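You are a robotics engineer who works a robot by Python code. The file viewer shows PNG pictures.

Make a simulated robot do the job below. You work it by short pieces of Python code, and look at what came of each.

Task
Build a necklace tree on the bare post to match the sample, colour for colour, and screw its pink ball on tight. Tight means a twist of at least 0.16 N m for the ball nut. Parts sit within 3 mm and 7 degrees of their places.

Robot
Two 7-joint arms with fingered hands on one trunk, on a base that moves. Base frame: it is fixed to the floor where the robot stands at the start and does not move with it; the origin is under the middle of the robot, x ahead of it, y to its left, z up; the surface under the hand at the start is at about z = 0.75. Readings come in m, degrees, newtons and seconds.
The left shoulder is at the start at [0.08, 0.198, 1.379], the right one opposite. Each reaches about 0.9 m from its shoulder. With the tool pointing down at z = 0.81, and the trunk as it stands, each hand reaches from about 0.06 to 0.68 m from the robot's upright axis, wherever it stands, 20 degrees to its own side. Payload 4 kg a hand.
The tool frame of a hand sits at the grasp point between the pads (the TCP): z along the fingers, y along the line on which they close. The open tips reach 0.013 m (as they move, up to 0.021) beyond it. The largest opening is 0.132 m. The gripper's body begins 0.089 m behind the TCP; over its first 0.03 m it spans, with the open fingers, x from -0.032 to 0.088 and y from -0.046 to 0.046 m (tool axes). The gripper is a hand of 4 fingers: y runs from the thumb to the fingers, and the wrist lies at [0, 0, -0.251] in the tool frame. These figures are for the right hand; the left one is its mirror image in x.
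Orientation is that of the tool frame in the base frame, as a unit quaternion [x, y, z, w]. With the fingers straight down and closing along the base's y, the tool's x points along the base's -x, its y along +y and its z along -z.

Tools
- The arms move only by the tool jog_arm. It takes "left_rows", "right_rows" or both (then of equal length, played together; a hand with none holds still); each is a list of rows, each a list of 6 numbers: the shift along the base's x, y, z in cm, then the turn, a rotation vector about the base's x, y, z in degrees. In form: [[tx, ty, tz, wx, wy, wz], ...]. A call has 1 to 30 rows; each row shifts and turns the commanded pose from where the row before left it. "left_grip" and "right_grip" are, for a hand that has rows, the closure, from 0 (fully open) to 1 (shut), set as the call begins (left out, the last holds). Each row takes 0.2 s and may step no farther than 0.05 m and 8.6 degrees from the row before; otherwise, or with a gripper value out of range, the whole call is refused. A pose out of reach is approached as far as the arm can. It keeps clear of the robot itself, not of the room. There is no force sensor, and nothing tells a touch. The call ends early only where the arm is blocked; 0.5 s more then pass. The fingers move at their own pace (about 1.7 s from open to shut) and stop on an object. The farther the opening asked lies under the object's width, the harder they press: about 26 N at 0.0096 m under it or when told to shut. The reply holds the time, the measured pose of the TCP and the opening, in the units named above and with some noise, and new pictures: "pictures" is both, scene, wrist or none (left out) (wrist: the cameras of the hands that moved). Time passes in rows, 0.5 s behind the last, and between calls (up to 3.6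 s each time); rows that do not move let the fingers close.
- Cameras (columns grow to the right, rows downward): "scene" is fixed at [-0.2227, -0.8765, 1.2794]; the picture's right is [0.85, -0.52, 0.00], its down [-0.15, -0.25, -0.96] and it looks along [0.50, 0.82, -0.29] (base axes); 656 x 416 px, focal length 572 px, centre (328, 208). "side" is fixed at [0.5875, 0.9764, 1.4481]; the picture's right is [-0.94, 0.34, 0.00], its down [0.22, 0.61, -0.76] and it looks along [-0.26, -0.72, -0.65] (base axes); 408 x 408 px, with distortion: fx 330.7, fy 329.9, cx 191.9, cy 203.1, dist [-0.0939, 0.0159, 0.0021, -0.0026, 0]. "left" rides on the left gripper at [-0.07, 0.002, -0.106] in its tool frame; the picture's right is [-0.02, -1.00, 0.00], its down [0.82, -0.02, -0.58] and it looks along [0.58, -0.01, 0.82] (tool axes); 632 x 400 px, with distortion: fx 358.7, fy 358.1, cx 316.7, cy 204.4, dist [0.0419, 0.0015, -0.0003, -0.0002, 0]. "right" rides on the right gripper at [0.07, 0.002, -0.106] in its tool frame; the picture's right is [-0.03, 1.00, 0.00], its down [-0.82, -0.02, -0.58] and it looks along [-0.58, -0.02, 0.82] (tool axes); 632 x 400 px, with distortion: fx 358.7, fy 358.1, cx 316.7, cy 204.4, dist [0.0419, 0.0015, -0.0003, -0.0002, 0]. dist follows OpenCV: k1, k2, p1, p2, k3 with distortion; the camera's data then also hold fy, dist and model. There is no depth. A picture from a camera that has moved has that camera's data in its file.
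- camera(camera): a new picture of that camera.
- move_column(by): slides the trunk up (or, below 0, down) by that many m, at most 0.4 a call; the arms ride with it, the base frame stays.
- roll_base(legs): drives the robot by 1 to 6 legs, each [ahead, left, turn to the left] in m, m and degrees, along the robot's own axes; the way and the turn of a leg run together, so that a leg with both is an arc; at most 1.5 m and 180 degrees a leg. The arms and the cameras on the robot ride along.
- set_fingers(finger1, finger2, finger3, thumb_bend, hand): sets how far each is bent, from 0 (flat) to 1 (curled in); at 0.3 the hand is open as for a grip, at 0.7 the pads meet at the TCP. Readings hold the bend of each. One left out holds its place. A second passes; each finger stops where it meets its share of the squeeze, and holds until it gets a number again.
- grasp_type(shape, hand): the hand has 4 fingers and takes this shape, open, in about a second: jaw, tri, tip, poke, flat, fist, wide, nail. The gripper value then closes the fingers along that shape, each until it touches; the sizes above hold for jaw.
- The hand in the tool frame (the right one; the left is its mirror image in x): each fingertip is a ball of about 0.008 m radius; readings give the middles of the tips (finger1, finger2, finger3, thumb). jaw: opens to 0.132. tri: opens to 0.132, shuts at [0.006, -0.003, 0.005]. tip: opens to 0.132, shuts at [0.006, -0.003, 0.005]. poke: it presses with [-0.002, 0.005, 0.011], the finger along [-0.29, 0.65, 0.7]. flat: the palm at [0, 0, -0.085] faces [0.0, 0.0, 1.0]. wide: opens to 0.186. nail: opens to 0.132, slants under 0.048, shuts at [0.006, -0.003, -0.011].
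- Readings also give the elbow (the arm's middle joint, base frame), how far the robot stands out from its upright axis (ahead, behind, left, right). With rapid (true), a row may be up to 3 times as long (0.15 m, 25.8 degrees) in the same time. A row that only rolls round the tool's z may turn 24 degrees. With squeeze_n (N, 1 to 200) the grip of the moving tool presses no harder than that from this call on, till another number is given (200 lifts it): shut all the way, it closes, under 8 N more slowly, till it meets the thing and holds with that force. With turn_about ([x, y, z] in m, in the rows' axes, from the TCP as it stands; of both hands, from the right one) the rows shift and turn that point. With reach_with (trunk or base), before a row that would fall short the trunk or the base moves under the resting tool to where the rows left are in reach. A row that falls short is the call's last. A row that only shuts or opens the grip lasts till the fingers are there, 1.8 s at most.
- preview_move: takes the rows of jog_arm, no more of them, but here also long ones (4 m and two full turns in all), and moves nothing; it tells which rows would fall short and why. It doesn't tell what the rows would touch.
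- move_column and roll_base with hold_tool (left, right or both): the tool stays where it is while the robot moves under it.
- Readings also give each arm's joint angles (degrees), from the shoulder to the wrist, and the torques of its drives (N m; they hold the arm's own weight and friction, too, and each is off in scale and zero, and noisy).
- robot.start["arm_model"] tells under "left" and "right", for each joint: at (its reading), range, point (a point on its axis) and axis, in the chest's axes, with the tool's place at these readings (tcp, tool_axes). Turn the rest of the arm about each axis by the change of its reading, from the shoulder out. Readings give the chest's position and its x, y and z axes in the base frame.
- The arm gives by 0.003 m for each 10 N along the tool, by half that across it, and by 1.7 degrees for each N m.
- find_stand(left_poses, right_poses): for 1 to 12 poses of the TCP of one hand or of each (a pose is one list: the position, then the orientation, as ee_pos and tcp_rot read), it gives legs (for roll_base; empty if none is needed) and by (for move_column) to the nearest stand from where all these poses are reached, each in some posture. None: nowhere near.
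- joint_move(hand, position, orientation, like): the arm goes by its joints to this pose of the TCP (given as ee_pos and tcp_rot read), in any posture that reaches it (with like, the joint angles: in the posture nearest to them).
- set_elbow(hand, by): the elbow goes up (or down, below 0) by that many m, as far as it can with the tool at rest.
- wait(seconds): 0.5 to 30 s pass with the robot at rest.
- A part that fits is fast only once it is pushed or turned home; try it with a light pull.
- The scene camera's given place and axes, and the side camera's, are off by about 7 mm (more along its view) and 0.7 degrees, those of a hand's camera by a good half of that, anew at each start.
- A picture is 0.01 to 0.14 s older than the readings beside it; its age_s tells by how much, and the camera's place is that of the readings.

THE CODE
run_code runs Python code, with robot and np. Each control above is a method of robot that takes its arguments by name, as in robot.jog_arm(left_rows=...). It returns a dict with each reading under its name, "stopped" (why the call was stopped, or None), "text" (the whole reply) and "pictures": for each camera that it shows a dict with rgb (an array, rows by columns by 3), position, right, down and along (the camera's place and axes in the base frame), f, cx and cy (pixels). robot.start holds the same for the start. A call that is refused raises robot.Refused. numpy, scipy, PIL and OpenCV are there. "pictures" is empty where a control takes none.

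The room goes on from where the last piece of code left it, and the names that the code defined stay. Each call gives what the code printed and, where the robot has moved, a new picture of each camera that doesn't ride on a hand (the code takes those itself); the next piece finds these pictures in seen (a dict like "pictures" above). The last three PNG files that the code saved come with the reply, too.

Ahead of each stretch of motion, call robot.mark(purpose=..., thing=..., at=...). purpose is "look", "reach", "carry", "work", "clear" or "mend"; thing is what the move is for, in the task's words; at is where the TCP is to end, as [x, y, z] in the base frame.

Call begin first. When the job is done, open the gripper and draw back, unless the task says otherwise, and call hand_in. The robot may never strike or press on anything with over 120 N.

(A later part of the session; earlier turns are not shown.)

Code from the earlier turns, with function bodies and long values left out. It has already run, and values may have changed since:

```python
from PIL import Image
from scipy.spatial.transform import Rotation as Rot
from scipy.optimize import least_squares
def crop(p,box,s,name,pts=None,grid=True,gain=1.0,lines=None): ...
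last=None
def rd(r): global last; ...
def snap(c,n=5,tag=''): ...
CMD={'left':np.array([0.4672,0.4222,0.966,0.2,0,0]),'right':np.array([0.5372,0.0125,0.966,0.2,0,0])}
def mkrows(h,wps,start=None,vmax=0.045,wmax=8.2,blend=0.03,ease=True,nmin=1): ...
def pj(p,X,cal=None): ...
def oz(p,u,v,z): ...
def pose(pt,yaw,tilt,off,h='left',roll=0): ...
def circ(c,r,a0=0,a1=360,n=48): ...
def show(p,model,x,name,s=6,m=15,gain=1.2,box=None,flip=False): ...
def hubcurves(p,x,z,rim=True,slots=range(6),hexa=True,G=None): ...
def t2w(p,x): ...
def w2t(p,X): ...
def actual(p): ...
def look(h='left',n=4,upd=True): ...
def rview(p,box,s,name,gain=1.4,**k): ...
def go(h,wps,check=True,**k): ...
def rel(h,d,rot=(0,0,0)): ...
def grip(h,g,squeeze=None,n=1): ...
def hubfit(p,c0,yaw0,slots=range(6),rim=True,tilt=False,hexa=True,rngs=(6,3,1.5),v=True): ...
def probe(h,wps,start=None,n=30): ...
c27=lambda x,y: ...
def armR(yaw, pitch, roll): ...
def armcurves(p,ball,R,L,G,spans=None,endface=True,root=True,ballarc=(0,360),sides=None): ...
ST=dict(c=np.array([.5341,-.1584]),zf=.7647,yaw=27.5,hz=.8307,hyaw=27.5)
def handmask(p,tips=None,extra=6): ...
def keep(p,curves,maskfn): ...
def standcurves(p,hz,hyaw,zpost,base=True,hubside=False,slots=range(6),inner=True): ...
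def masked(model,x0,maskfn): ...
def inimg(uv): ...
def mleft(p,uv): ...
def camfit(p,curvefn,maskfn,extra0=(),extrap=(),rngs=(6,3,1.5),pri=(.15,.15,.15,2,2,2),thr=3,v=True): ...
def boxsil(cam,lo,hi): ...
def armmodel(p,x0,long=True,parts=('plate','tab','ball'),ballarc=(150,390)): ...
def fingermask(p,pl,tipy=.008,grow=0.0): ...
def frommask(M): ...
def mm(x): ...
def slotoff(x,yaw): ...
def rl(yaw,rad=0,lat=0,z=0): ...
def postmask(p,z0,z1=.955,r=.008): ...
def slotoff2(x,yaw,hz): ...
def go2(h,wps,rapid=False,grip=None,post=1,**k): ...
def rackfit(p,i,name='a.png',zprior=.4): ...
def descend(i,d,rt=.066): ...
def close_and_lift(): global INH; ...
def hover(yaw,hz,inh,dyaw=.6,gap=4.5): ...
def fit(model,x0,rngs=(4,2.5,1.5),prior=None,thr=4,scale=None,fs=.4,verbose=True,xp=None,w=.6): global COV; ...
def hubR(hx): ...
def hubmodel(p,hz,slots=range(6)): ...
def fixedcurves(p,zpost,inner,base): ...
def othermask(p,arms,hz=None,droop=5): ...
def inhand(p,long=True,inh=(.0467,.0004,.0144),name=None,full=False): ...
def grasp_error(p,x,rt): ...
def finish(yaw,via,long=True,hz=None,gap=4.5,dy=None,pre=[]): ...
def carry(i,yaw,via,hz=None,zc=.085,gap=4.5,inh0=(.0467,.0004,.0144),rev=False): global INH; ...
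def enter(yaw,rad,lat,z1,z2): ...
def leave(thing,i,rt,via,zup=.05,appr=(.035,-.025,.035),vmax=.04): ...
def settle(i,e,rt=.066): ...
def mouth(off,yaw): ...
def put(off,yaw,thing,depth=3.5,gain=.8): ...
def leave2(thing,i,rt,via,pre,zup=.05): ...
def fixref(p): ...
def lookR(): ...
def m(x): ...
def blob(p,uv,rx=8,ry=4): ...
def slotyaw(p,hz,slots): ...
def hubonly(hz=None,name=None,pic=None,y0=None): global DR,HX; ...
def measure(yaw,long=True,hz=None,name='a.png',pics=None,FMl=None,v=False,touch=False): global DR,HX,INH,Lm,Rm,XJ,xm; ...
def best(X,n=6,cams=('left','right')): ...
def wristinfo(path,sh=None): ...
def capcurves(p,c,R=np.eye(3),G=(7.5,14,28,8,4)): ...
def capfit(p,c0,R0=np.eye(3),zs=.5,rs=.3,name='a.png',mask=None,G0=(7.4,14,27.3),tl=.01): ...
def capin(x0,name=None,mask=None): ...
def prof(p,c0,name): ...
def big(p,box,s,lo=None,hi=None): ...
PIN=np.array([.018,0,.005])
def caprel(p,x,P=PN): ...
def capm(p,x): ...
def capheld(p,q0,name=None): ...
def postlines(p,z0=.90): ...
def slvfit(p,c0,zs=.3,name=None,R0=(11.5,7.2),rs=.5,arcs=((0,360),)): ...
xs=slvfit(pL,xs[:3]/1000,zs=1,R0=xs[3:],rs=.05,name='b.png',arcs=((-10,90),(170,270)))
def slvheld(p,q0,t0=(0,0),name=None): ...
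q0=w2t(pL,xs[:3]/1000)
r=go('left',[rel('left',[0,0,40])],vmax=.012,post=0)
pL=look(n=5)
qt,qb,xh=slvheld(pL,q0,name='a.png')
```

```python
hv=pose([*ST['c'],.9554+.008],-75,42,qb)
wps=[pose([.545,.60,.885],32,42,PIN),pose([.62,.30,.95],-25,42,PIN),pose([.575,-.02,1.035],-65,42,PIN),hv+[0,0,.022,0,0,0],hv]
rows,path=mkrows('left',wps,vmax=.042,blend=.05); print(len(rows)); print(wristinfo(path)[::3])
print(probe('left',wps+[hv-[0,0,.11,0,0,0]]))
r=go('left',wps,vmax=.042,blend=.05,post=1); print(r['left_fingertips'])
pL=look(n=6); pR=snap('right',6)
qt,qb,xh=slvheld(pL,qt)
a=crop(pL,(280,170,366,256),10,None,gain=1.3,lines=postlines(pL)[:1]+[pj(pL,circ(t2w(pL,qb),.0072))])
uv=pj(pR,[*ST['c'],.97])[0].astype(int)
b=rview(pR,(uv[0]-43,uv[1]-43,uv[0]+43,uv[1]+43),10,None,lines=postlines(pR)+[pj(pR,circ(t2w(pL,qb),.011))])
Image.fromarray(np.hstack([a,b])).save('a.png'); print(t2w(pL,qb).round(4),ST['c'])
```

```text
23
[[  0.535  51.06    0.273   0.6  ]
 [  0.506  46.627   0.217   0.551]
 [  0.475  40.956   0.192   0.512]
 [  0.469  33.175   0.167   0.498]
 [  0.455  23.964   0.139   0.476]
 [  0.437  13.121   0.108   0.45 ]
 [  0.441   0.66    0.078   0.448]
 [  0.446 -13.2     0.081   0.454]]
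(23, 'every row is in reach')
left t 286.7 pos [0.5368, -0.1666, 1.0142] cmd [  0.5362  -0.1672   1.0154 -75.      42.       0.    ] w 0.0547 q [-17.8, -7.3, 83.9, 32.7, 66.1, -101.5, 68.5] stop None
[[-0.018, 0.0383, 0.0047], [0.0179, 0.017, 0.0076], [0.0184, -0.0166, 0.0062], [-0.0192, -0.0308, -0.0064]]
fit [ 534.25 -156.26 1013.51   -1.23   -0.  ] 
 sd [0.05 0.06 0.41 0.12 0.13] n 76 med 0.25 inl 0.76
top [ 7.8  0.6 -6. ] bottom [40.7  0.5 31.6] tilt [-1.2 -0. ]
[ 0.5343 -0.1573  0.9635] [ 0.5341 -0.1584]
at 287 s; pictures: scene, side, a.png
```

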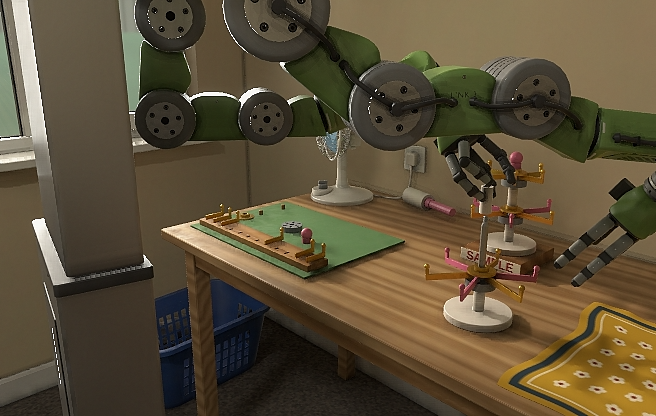

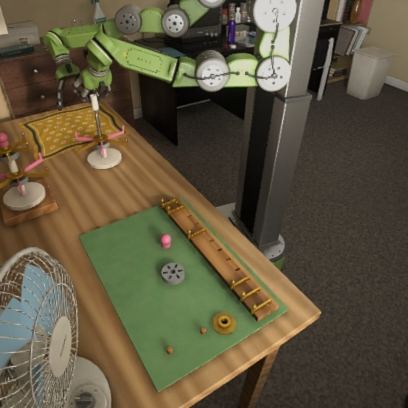

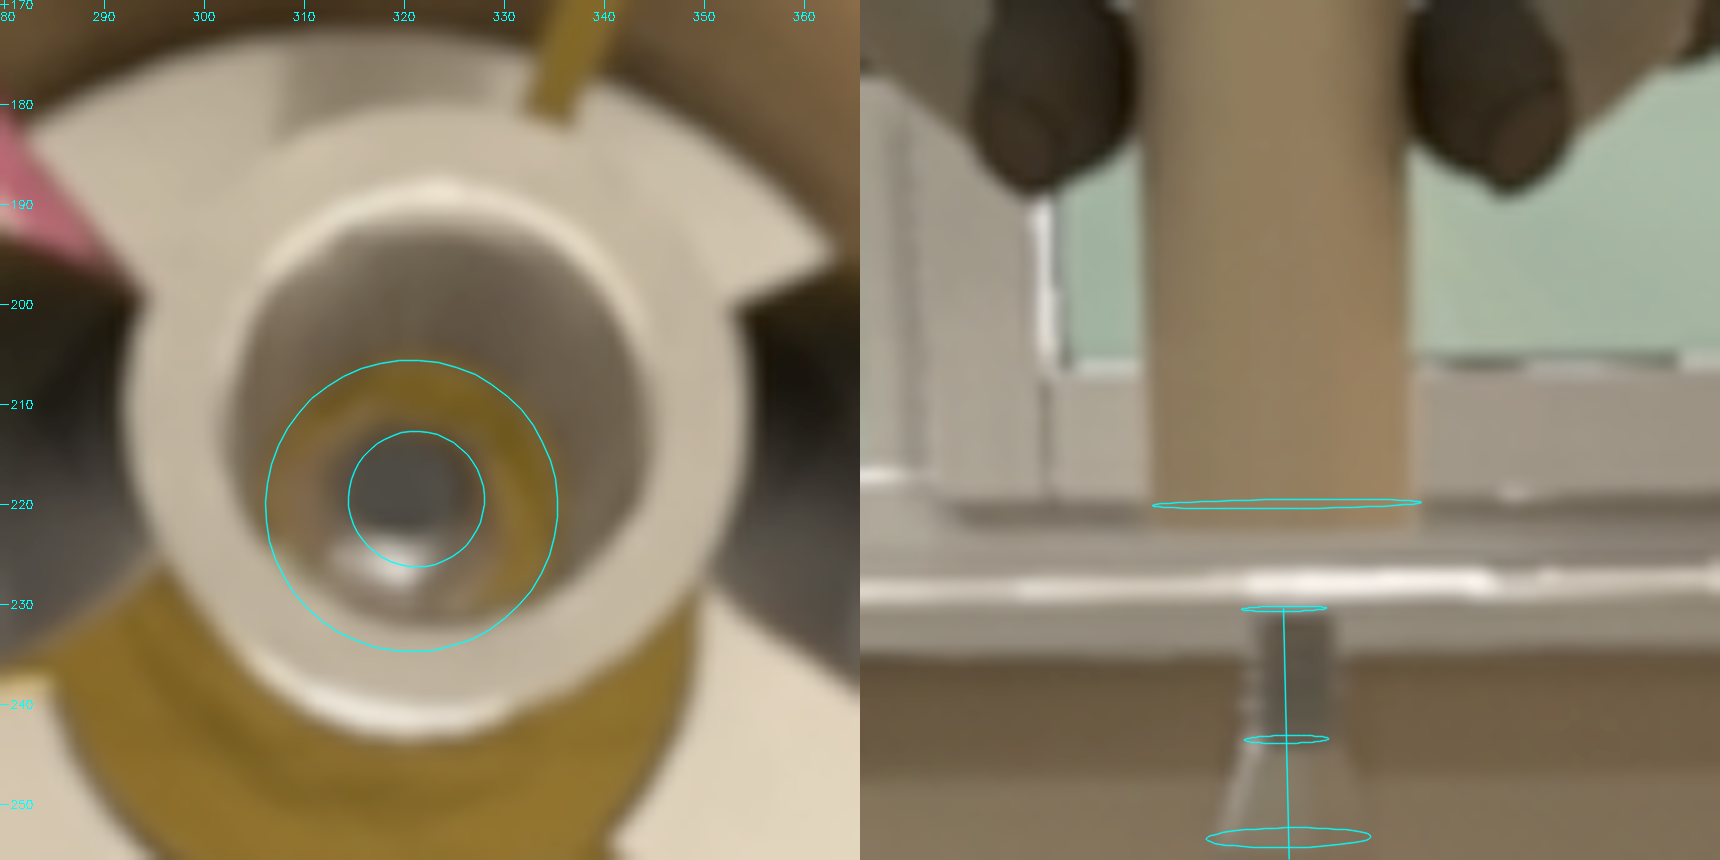

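```python
d=rl(-75,1.6,.4)
r=go('left',[rel('left',[d[0],d[1],-6]),rel('left',[d[0],d[1],-38])],vmax=.005,blend=.002); print(r['left_joint torques'],r['left_fingertips'])
pL=look(n=4); pR=snap('right',4)
a=crop(pL,(280,170,366,256),10,None,gain=1.3)
uv=pj(pR,[*ST['c'],.94])[0].astype(int)
b=rview(pR,(uv[0]-43,uv[1]-43,uv[0]+43,uv[1]+43),10,None,lines=[pj(pR,circ(t2w(pL,qb),.011))])
Image.fromarray(np.hstack([a,b])).save('a.png'); print(t2w(pL,qb).round(4),ST['c'])
```

```text
left t 288.8 pos [0.5374, -0.1681, 0.9765] cmd [  0.537   -0.1687   0.9774 -75.      42.       0.    ] w 0.0547 q [-18.0, -8.0, 79.6, 33.2, 64.2, -96.6, 63.9] stop None
[0.08, 11.74, 11.51, 6.52, 0.66, 0.56, -0.02] [[-0.018, 0.0383, 0.0047], [0.0179, 0.017, 0.0076], [0.0184, -0.0166, 0.0062], [-0.0192, -0.0308, -0.0064]]
[ 0.5349 -0.1586  0.9269] [ 0.5341 -0.1584]
at 289 s; pictures: scene, side, a.png
```

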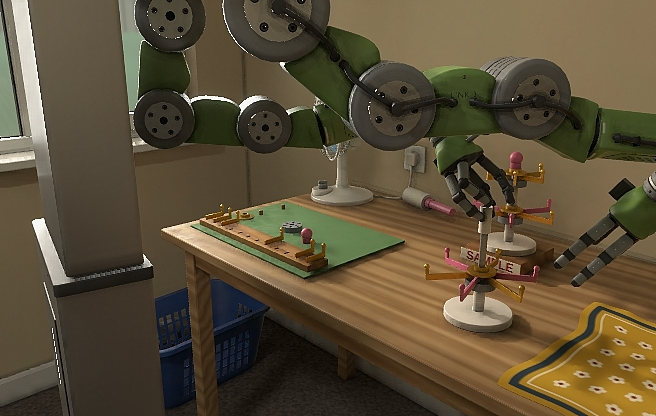

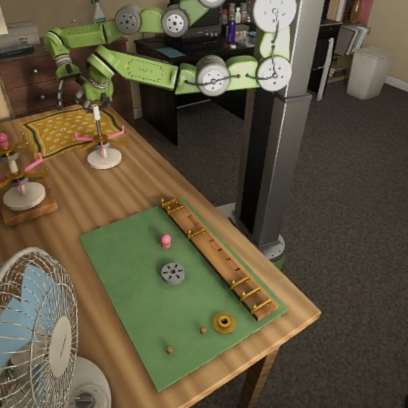

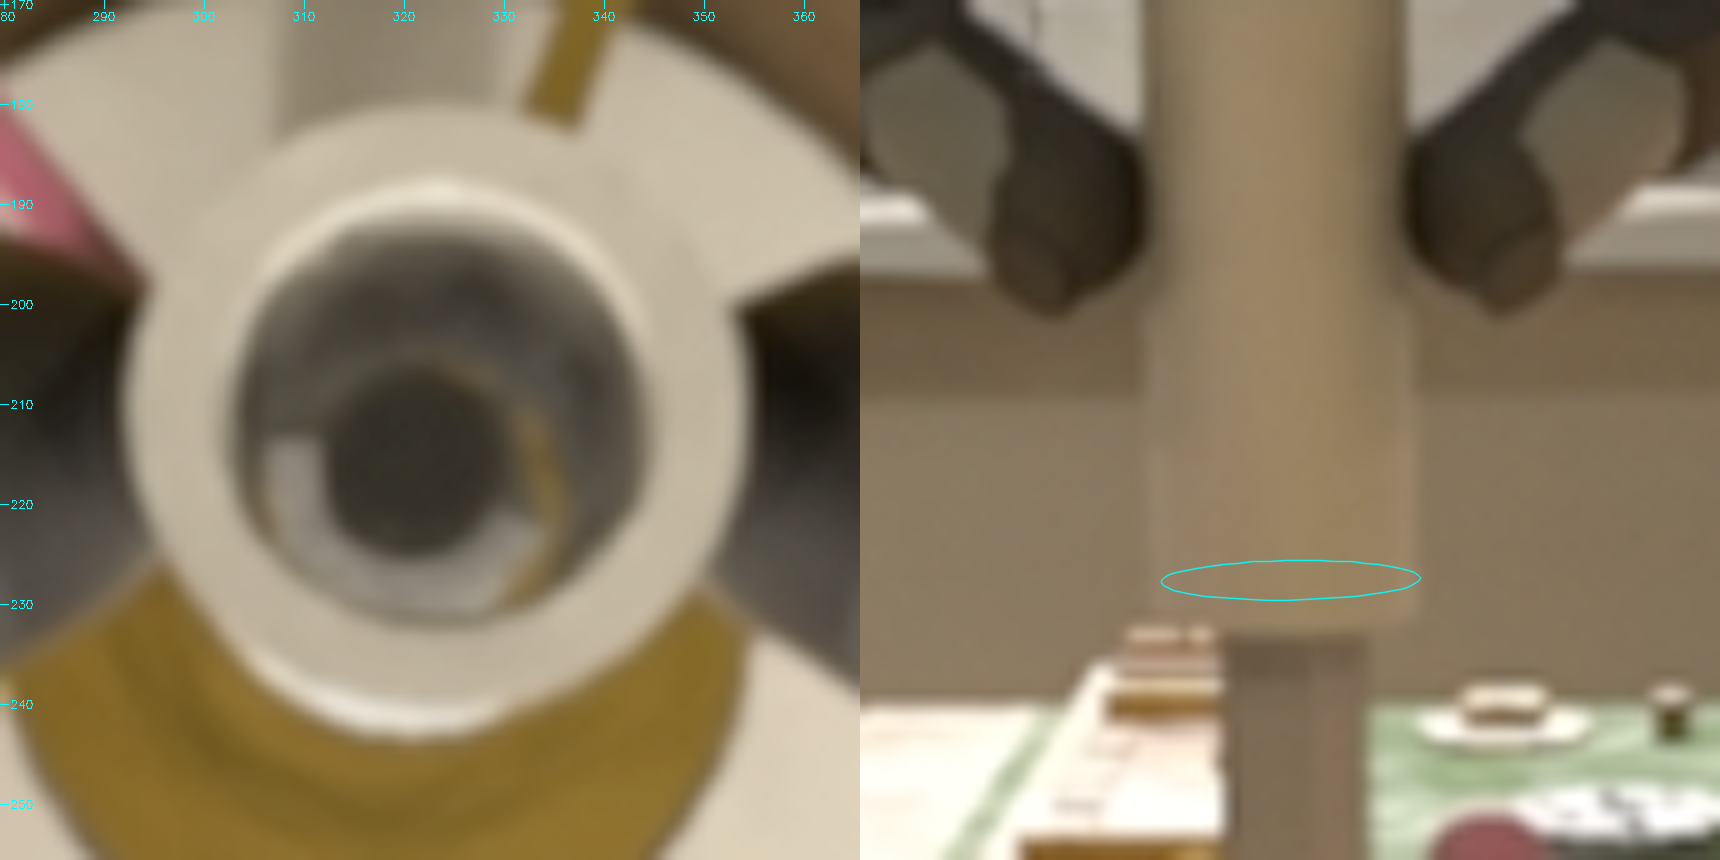

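```python
d=rl(-75,0,.5)
r=go('left',[rel('left',[d[0],d[1],-58])],vmax=.016,quiet=True)
r=go('left',[rel('left',[0,0,-9.5])],vmax=.004); print(r['left_joint torques'],r['left_fingertips'])
pL=look(n=4); pR=snap('right',4)
uv=pj(pR,[*ST['c'],.89])[0].astype(int)
b=rview(pR,(uv[0]-70,uv[1]-70,uv[0]+70,uv[1]+90),6,'a.png',lines=[pj(pR,circ(t2w(pL,qb),.011))]); print(t2w(pL,qb).round(4))
```

```text
left t 291.4 pos [0.5382, -0.1672, 0.908] cmd [  0.5374  -0.1685   0.9099 -75.      42.       0.    ] w 0.0547 q [-18.0, -7.4, 71.6, 31.3, 61.5, -86.7, 54.3] stop None
[-0.13, 11.6, 11.41, 6.49, 0.67, 0.51, 0.03] [[-0.018, 0.0383, 0.0047], [0.0179, 0.017, 0.0076], [0.0184, -0.0166, 0.0062], [-0.0192, -0.0308, -0.0064]]
[ 0.5357 -0.1585  0.8589]
at 291 s; pictures: scene, side, a.png
```

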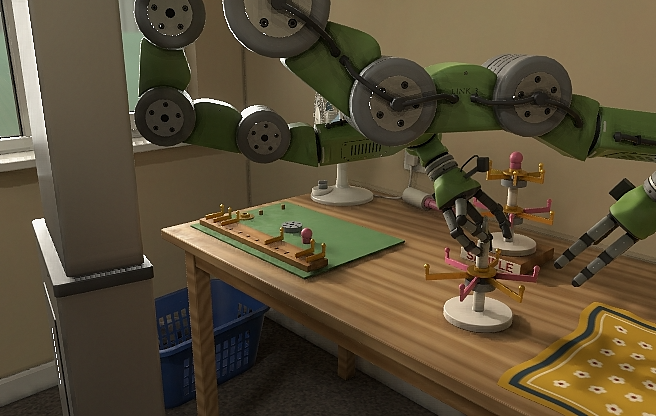

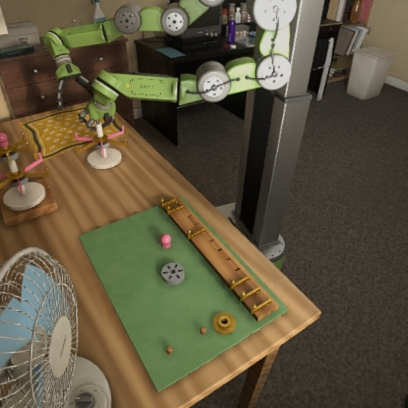

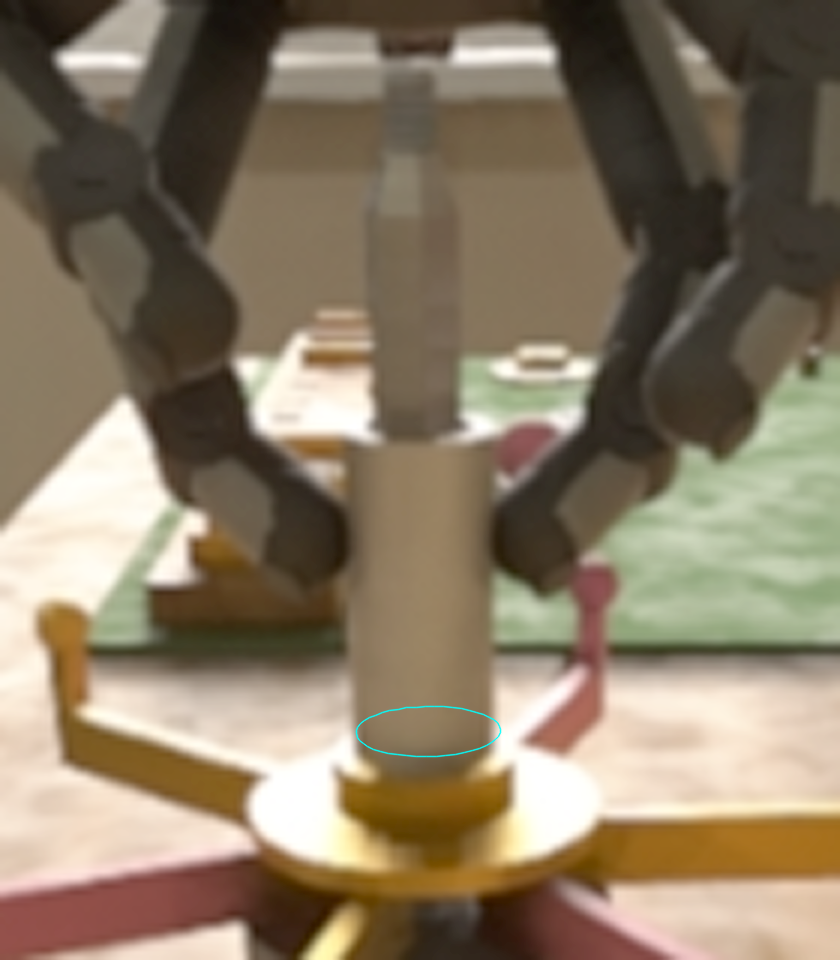

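```python
hubxy=np.array([.4485,.466])
c=CMD['left'].copy()
hv=np.array([*hubxy,.815,-53,0,0])
wps=[c+np.r_[rl(-75,-.05,0,.035),0,-4,0],[.545,.10,.93,-70,18,0],[.50,.36,.86,-58,2,0],hv]
rows,path=mkrows('left',wps,vmax=.042,blend=.04); print(len(rows)); print(wristinfo(path)[::2])
print(probe('left',wps+[hv-[0,0,.042,0,0,0]]))
robot.mark(purpose="clear",thing="second white sleeve",at=[float(v) for v in wps[0][:3]])
r=rd(robot.grasp_type(shape='jaw',hand='left')); print(r['left_fingertips'])
r=go('left',wps[:1],vmax=.025,quiet=True)
robot.mark(purpose="reach",thing="second grey hub",at=[*map(float,hubxy),.7745])
r=go('left',wps[1:],vmax=.042,blend=.04,grip=.50,squeeze=18,post=1); print(r['left_fingertips'])
pL=look(n=6); pR=snap('right',6)
crop(pL,(200,40,450,290),4,'a.png',gain=1.2,lines=[pj(pL,c_[1]) for c_ in hubcurves(pL,[*hubxy*1000,-11],.7733)])
rview(pR,(150,110,470,330),4,'b.png')
```

```text
18
[[  0.453 -17.783   0.213   0.501]
 [  0.436 -13.565   0.171   0.468]
 [  0.435  -6.474   0.154   0.461]
 [  0.445   0.309   0.145   0.468]
 [  0.456   6.914   0.145   0.478]
 [  0.458  14.028   0.16    0.485]
 [  0.468  20.972   0.177   0.501]
 [  0.487  27.591   0.196   0.525]
 [  0.499  35.153   0.222   0.546]
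 [  0.51   40.891   0.244   0.565]]
(17, 'every row is in reach')
[[-0.0179, 0.0715, 0.0054], [0.0176, 0.0711, 0.0058], [0.0177, -0.071, 0.0059], [-0.0178, -0.0719, 0.0054]]
left t 298.2 pos [0.4475, 0.4655, 0.8141] cmd [  0.4485   0.466    0.815  -53.       0.       0.    ] w 0.0659 q [40.5, 12.0, 55.2, 20.8, 34.0, -106.7, 30.4] stop None
[[-0.0181, 0.041, 0.005], [0.0182, 0.0413, 0.0058], [0.0182, -0.0403, 0.0061], [-0.0167, -0.0421, 0.0059]]
at 298 s; pictures: scene, side, a.png, b.png
```

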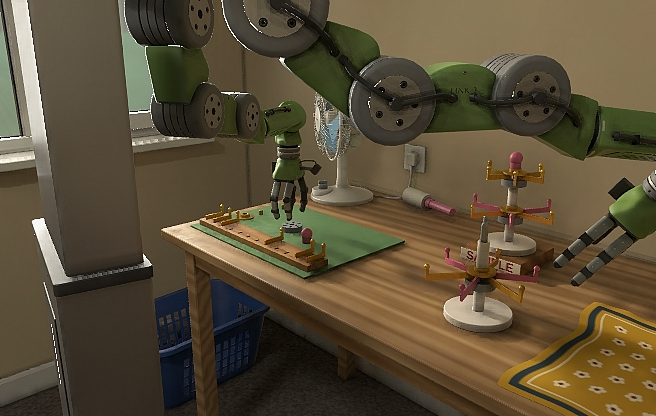

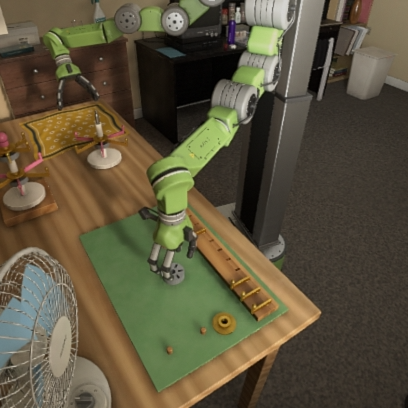

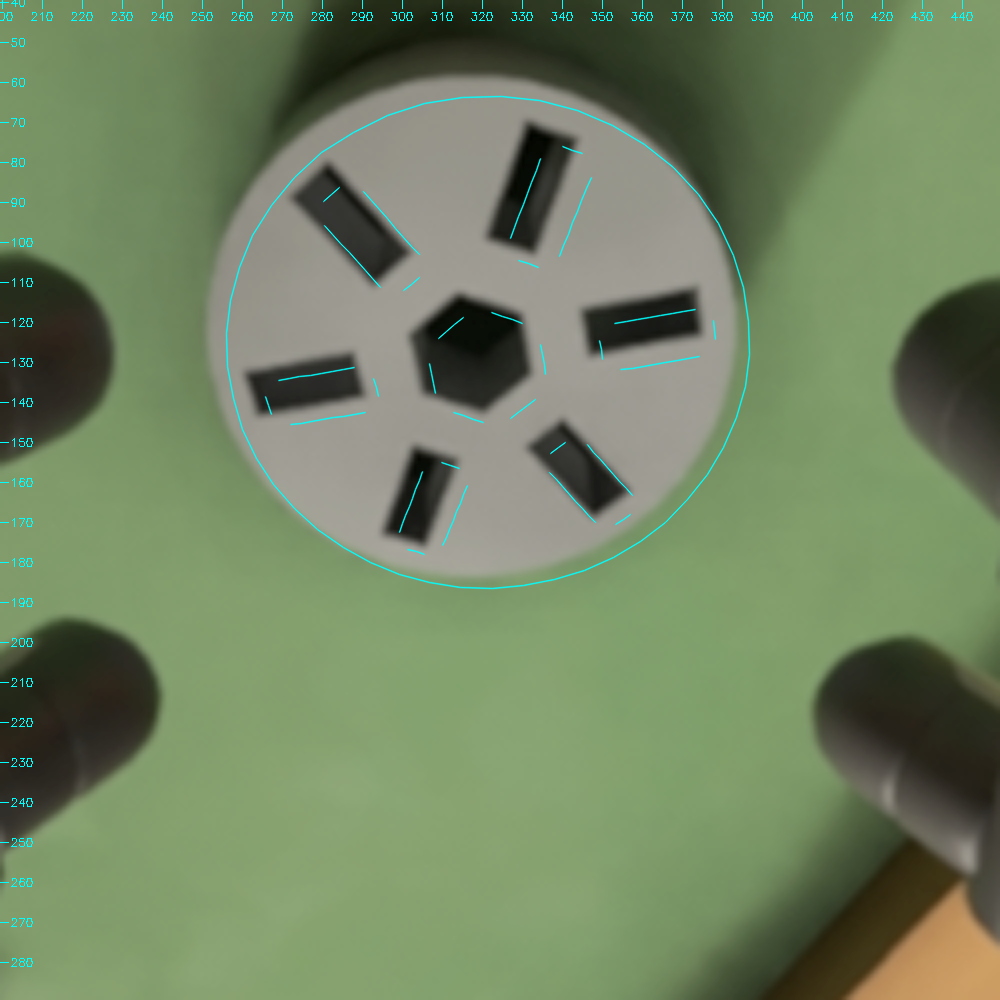

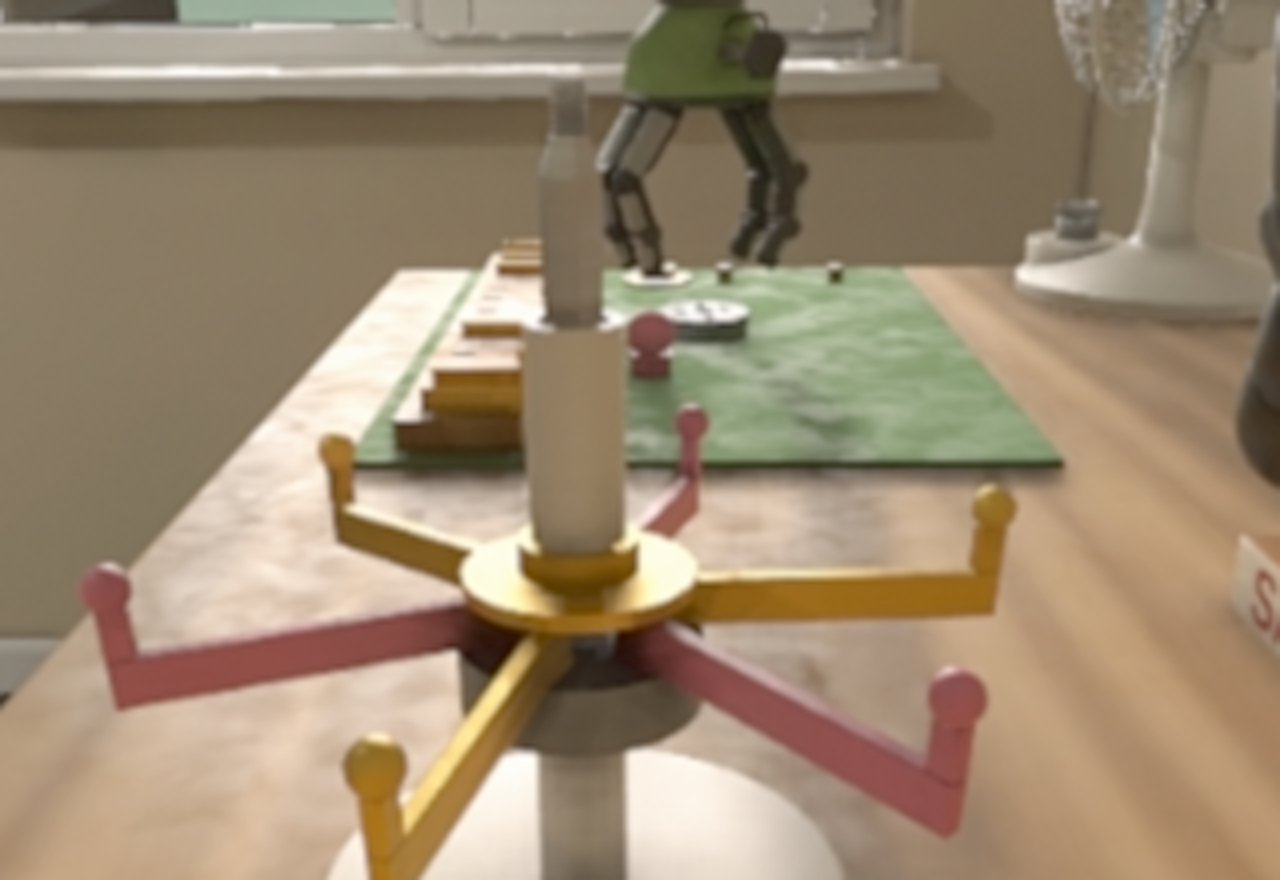

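```python
xh,mh=hubfit(pL,oz(pL,317.3,127.5,.7733),-11)
P4j=np.array([0,0,.005])
d=xh[:3]+[0,0,-3.8]-t2w(pL,P4j)*1000; d[:2]+=rl(-53,0,-.8)[:2]; print(d)
r=go('left',[rel('left',[d[0],d[1],d[2]*.4]),rel('left',d)],vmax=.014,post=1,blend=.01); print(r['left_joint torques'])
pL=look(n=5); xh,mh=hubfit(pL,xh[:3]/1000,xh[3]); o=caprel(pL,xh,P4j); show(pL,mh,xh,'a.png',s=4,m=40)
```

```text
fit [451.06 465.7  773.47 -10.1   29.1   12.36   5.36  12.31] 
 sd [0.07 0.09 0.27 0.07 0.06 0.08 0.05 0.09] n 204 med 0.08 inl 1.0
[  3.7885  -1.0278 -40.34  ]
left t 299.3 pos [0.451, 0.4656, 0.7725] cmd [  0.4523   0.465    0.7747 -53.       0.       0.    ] w 0.0659 q [40.2, 16.9, 45.8, 19.4, 30.4, -98.9, 27.2] stop None
[-0.38, 15.05, 11.25, 5.79, -0.03, 0.0, 0.01]
fit [448.67 470.5  777.25 -10.1   29.15  12.3    5.3   12.25] 
 sd [ 5.52  3.66  7.71 10.    0.1   0.2   0.2   0.2 ] n 2 med 0.04 inl 1.0
cap ahead,left; tips above boss top [-6.3  0.5 -8.8]
at 299 s; pictures: scene, side, a.png
```

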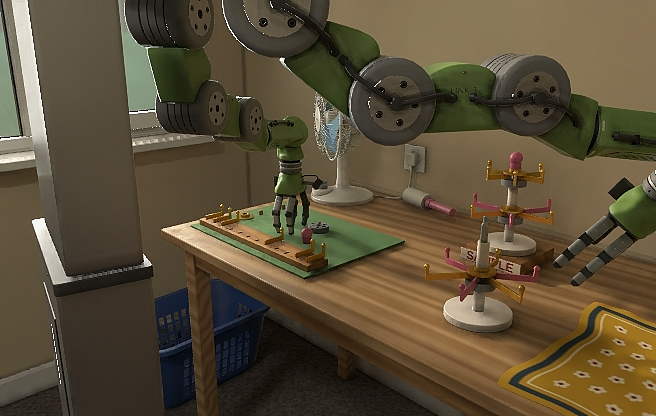

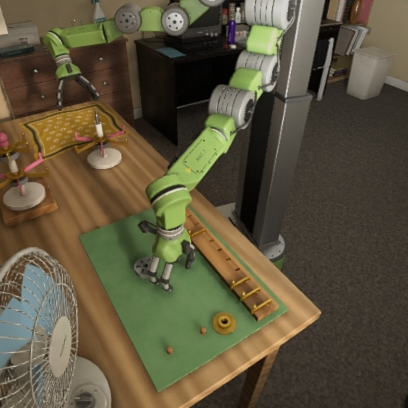

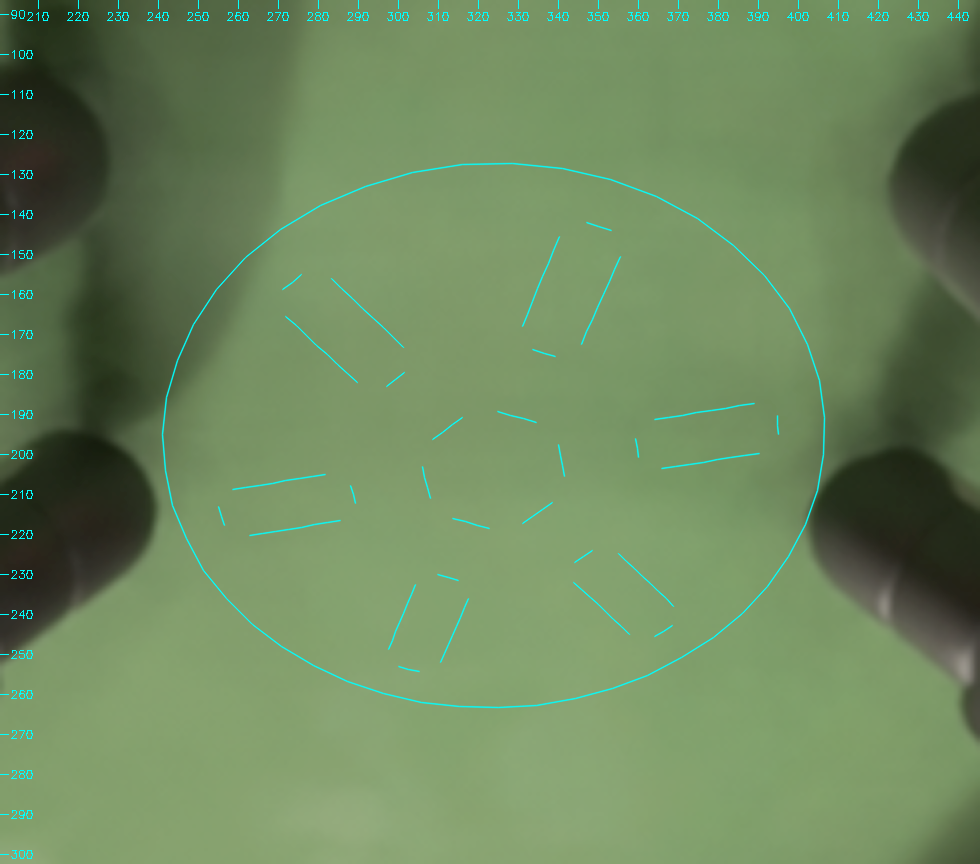

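```python
pS=snap('side',10); pC=snap('scene',10); pR=snap('right',8)
crop(pL,(0,0,632,400),2,'a.png',gain=1.3)
crop(pS,(70,180,300,400),4,'b.png',gain=1.1)
rview(pR,(200,215,390,295),7,'c.png',gain=1.1)
print(last['text'])
```

```text
time_s: 299.3
left_ee_pos: [0.451, 0.4656, 0.7725]
left_tcp_rot: [0.446, 0.895, -0.003, -0.001]
left_gripper_width: 0.0659
left_shape: jaw
left_bend: [0.5, 0.5, 0.5, 0.5]
left_fingertips: [[-0.0181, 0.041, 0.005], [0.0182, 0.0413, 0.0058], [0.0182, -0.0403, 0.0061], [-0.0167, -0.0421, 0.0059]]
left_joint angles: [40.2, 16.9, 45.8, 19.4, 30.4, -98.9, 27.2]
left_joint torques: [-0.38, 15.05, 11.25, 5.79, -0.03, 0.0, 0.01]
left_elbow: [0.2277, 0.2733, 1.1049]
right_ee_pos: [0.5856, -0.3398, 0.9261]
right_tcp_rot: [0.756, -0.581, -0.24, -0.183]
right_gripper_width: 0.1318
right_shape: jaw
right_bend: [0.3, 0.3, 0.3, 0.3]
right_fingertips: [[0.0182, 0.0747, 0.0051], [-0.0179, 0.0735, 0.0046], [-0.0181, -0.0748, 0.0052], [0.018, -0.0739, 0.0049]]
right_joint angles: [21.6, 51.0, 28.1, 3.7, 161.1, 130.5, -82.1]
right_joint torques: [-0.51, 19.64, 12.18, 5.59, 0.42, 0.5, -0.07]
right_elbow: [0.3413, -0.3732, 1.211]
left joints allow a turn about the tool's z of: [200.0, -150.0]
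trunk travel left (down, up): [-0.723, 0.117]
robot x, y, heading: [-0.0188, -0.0635, 0.2]
stands out: [0.701, 0.275, 0.592, 0.478]
chest position: [-0.0161, -0.0613, 1.3104]
chest axes: [[1.0, 0.0022, -0.0031], [-0.0022, 1.0, -0.0004], [0.0031, 0.0004, 1.0]]
at 299 s; pictures: a.png, b.png, c.png
```

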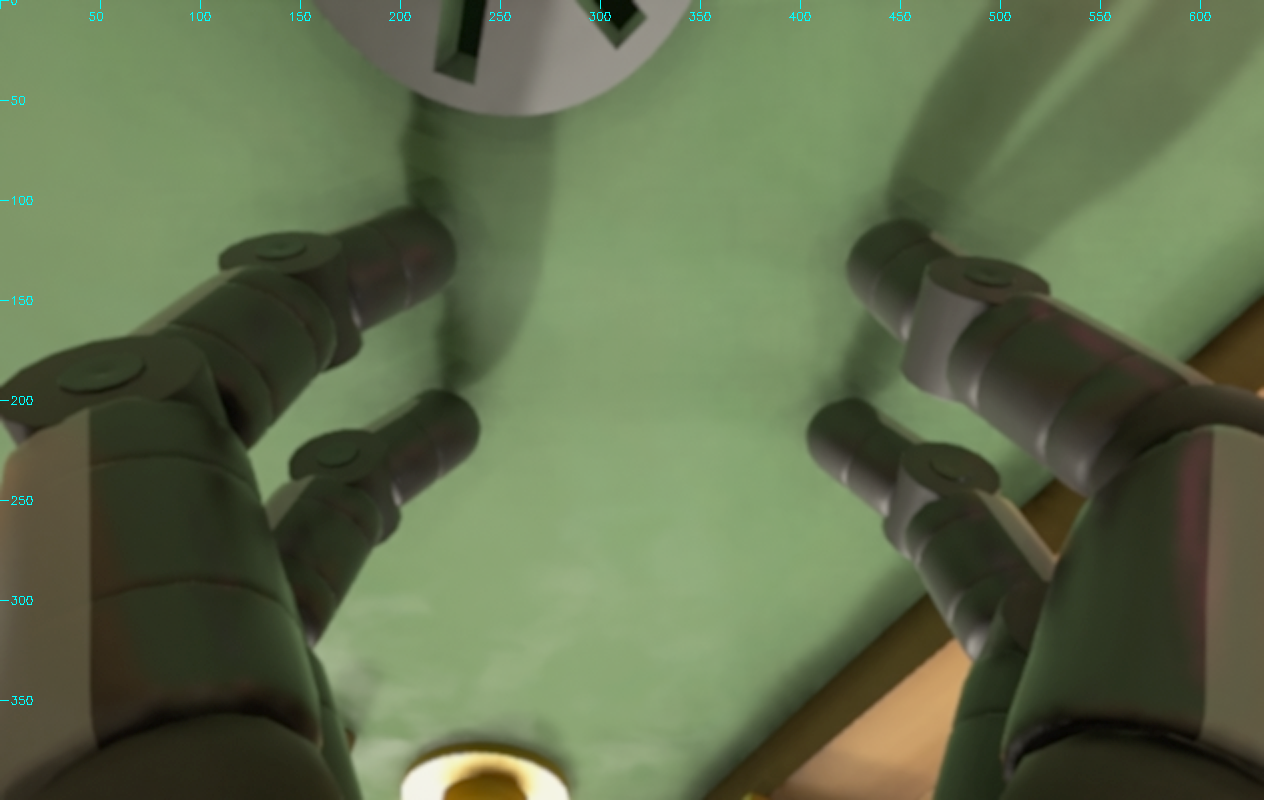

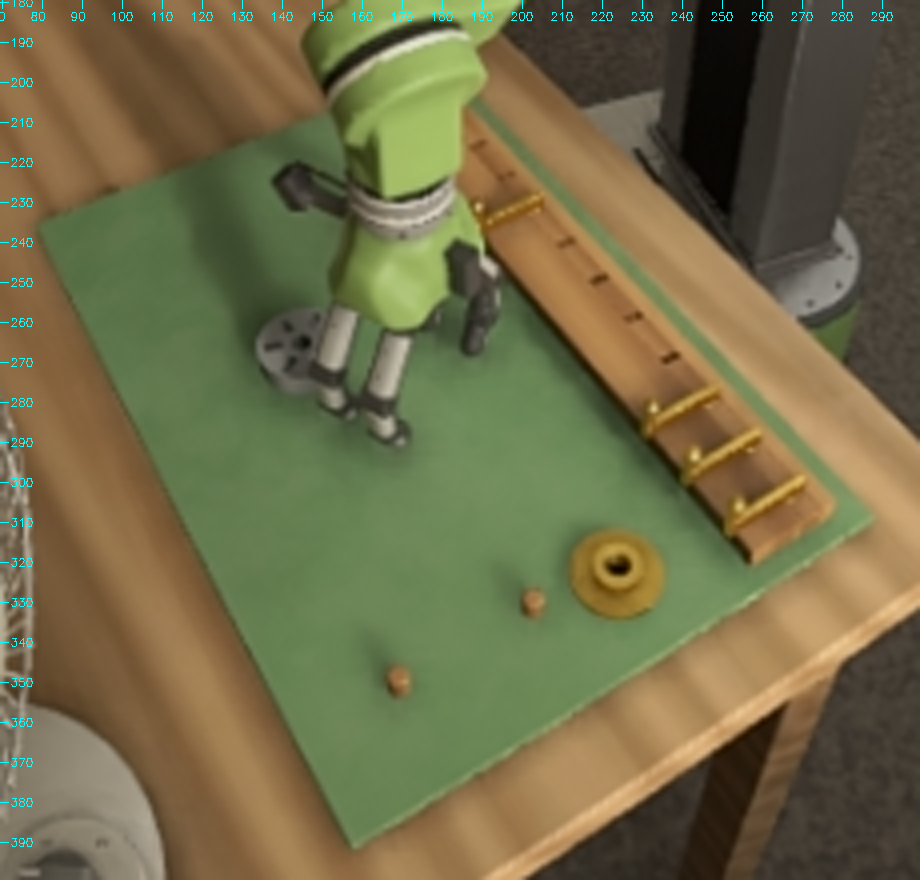

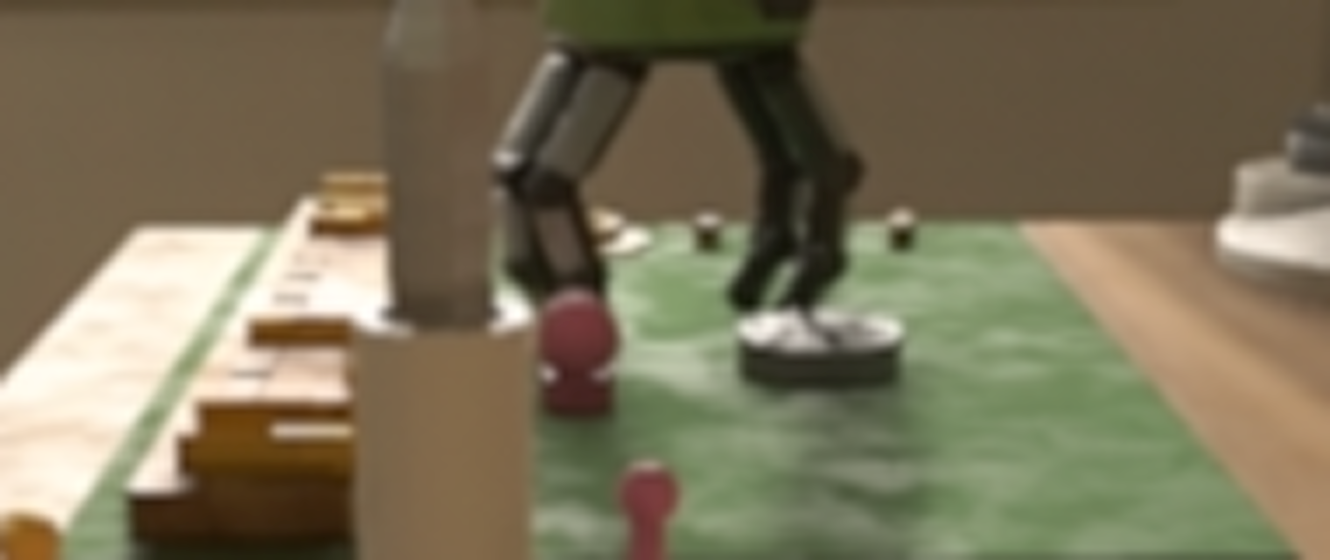

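```python
P=np.array([oz(pL,u_,v_,.7733)[:2] for u_,v_ in [(158,1),(205,45),(256,58),(305,43),(344,1)]])
s=least_squares(lambda c:np.linalg.norm(P-c[:2],axis=1)-c[2],[.5,.42,.029]); print(s.x)
hubxy=s.x[:2]; sl=oz(pL,226,38,.7733)[:2]-hubxy; hy=np.degrees(np.arctan2(sl[1],sl[0]))%60; print(hy,np.linalg.norm(sl))
py=-15-(27.5-hy); py=py-60*np.round((py+50)/60); print('pick yaw',py)
robot.mark(purpose="mend",thing="second grey hub, which moved: reach it again",at=[*map(float,hubxy),.7745])
r=go('left',[rel('left',[0,0,32]),[*hubxy,.806,py,0,0]],vmax=.025,post=1,blend=.012)
pL=look(n=5); xh,mh=hubfit(pL,[*hubxy,.7733],hy); o=caprel(pL,xh,P4j); show(pL,mh,xh,'a.png',s=4,m=40)
```

```text
[0.5118 0.4232 0.028 ]
49.973348379521425 0.024136619510654173
pick yaw -52.526651620478575
left t 300.9 pos [0.5129, 0.4239, 0.8063] cmd [  0.5118   0.4232   0.806  -52.5267   0.       0.    ] w 0.0659 q [32.5, 22.8, 45.7, 15.4, 31.6, -101.1, 36.3] stop None
fit [512.62 423.63 773.59  51.16  29.09  12.38   5.36  12.34] 
 sd [0.08 0.09 0.25 0.07 0.06 0.07 0.05 0.09] n 204 med 0.08 inl 1.0
cap ahead,left; tips above boss top [-0.9 -0.  27.9]
at 301 s; pictures: scene, side, a.png
```

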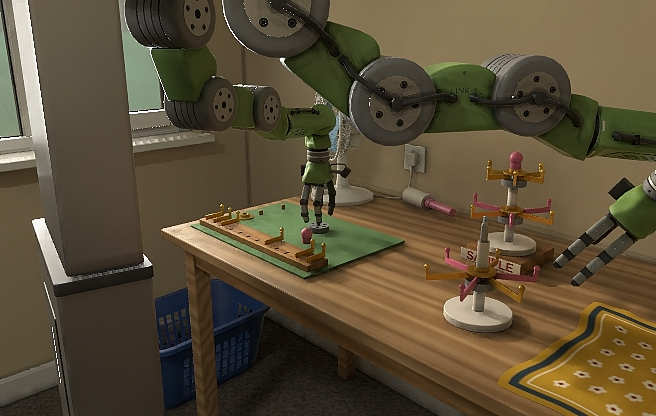

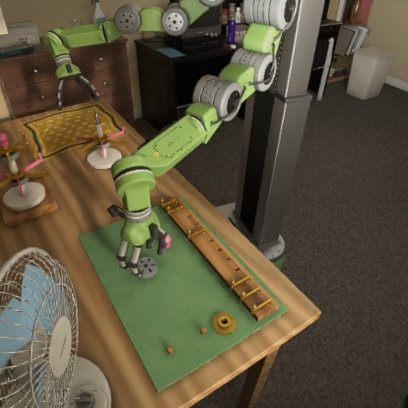

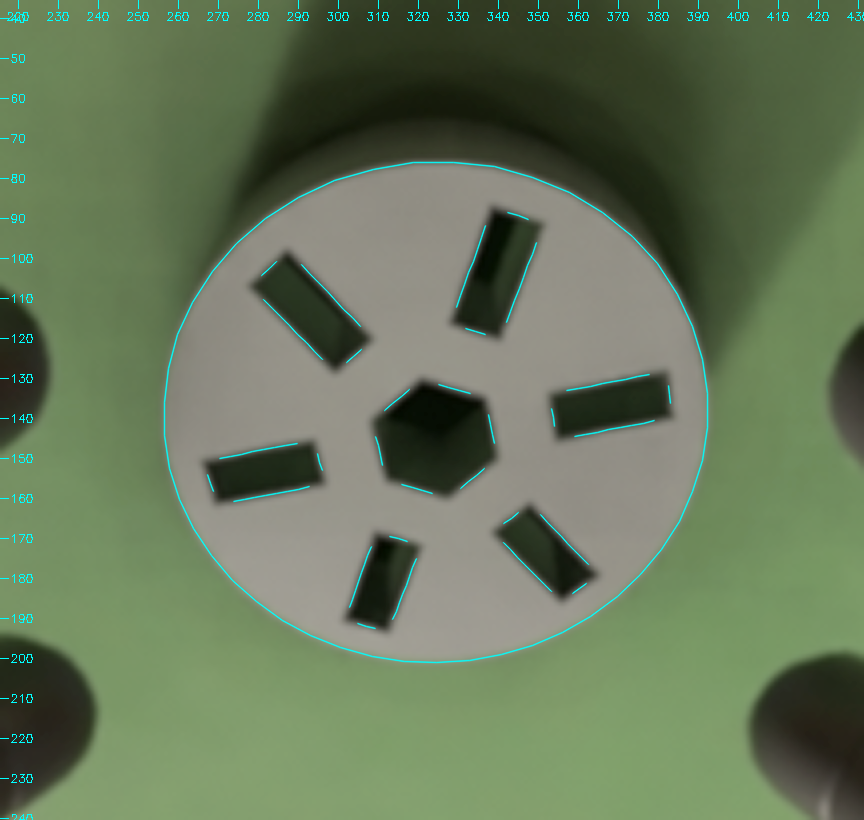

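```python
robot.mark(purpose="reach",thing="second grey hub",at=[*map(float,xh[:2]/1000),.7745])
d=xh[:3]+[0,0,-3.5]-t2w(pL,P4j)*1000; d[:2]+=rl(py,0,-.6)[:2]; print(d)
r=go('left',[rel('left',[d[0],d[1],d[2]*.4]),rel('left',d)],vmax=.012,post=1,blend=.01); print(r['left_joint torques'])
pL=look(n=5); xh,mh=hubfit(pL,xh[:3]/1000,xh[3]); o=caprel(pL,xh,P4j); show(pL,mh,xh,'a.png',s=4,m=40)
```

```text
[ -1.0778   0.3659 -31.3764]
left t 302.1 pos [0.5111, 0.4239, 0.7731] cmd [  0.5107   0.4236   0.7746 -52.5267   0.       0.    ] w 0.0659 q [32.7, 25.6, 38.6, 15.4, 28.7, -94.9, 33.5] stop None
[0.14, 16.19, 10.64, 5.66, 0.02, -0.03, -0.05]
fit [512.32 423.68 773.51  51.12  29.08  12.41   5.42  12.4 ] 
 sd [0.07 0.08 0.17 0.06 0.05 0.06 0.04 0.08] n 204 med 0.08 inl 1.0
cap ahead,left; tips above boss top [ 1.2  0.  -4.4]
at 302 s; pictures: scene, side, a.png
```

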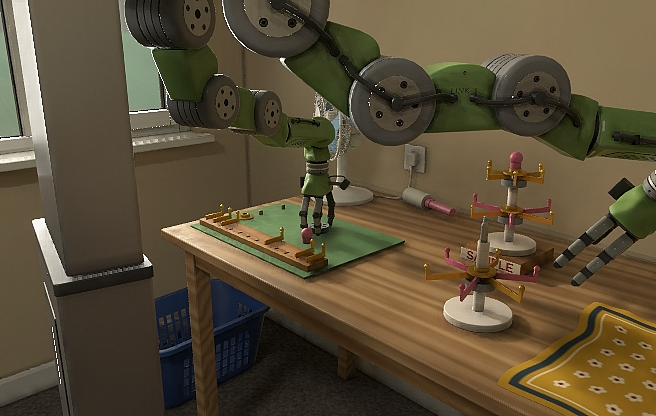

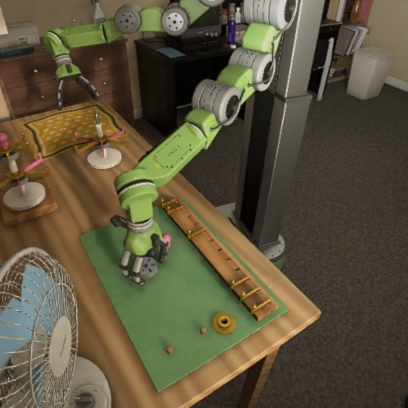

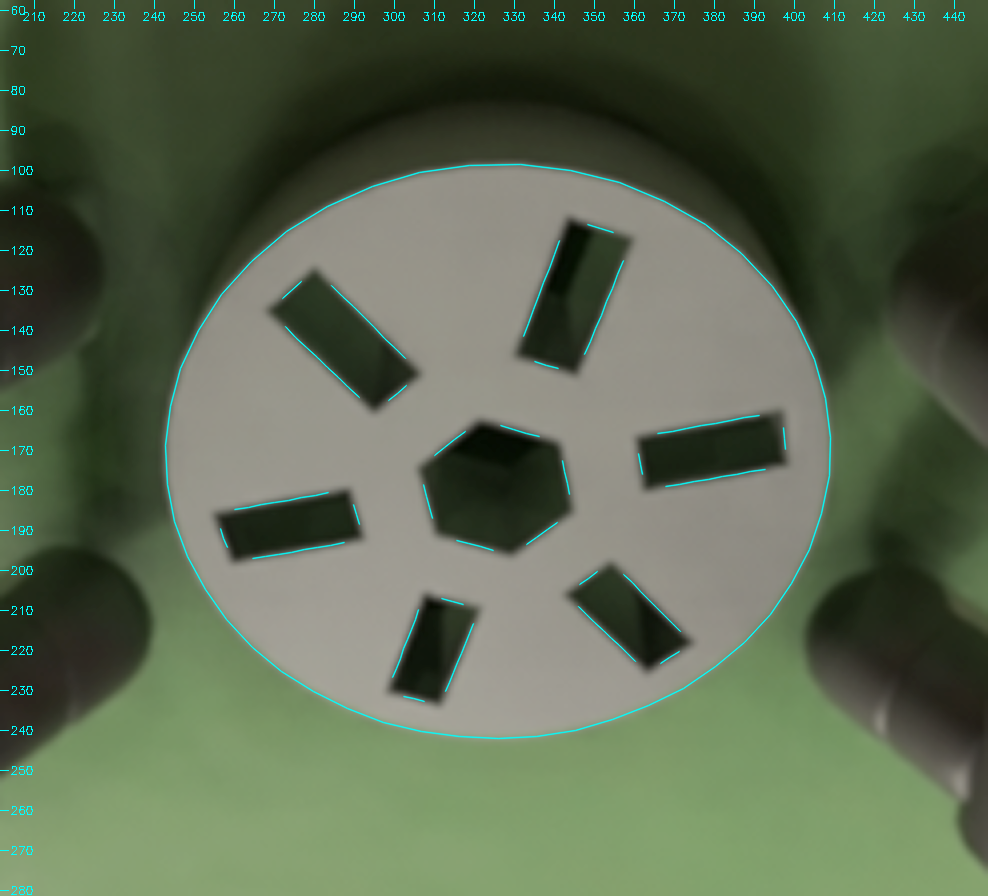

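```python
r=grip('left',1.0,squeeze=18)
robot.mark(purpose="carry",thing="second grey hub onto the post",at=[.534,-.158,.924])
r=go('left',[rel('left',[0,0,24])],vmax=.012); print(r['left_fingertips'],r['left_joint torques'])
def hubheld(p,q0,dy0,name=None):
    x,m=hubfit(p,t2w(p,q0),actual(p)[3]+dy0,tilt=True,v=False)
    q=w2t(p,x[:3]/1000); dy=x[3]-actual(p)[3]; print('hub in tool',(q*1000).round(1),'dyaw',round(dy,1),'tilt',x[8:].round(1),'world',x[:4].round(1))
    if name: show(p,m,x,name,s=4,m=40)
    return q,dy,x,m
dy0=xh[3]-actual(pL)[3]
pL=look(n=5); qh,dyh,xh,mh=hubheld(pL,np.array([0,0,.0012]),dy0,'a.png')
```

```text
grip 0.0421 jaw [[-0.0178, 0.0304, 0.0054], [0.0181, 0.0292, 0.0049], [0.0184, -0.0261, 0.0051], [-0.0178, -0.0298, 0.0044]] None
left t 304.6 pos [0.511, 0.4245, 0.7974] cmd [  0.5107   0.4236   0.7986 -52.5267   0.       0.    ] w 0.0411 q [32.8, 22.6, 44.7, 15.6, 30.6, -99.3, 35.3] stop None
[[-0.0182, 0.0313, 0.0056], [0.0183, 0.0286, 0.0051], [0.0178, -0.0263, 0.0049], [-0.0185, -0.0276, 0.0045]] [0.32, 17.18, 10.87, 5.14, 0.15, -0.1, 0.01]
hub in tool [-1.3  1.7 -0. ] dyaw 104.0 tilt [0.6 0.7] world [512.4 424.1 797.9  51.8]
at 305 s; pictures: scene, side, a.png
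```

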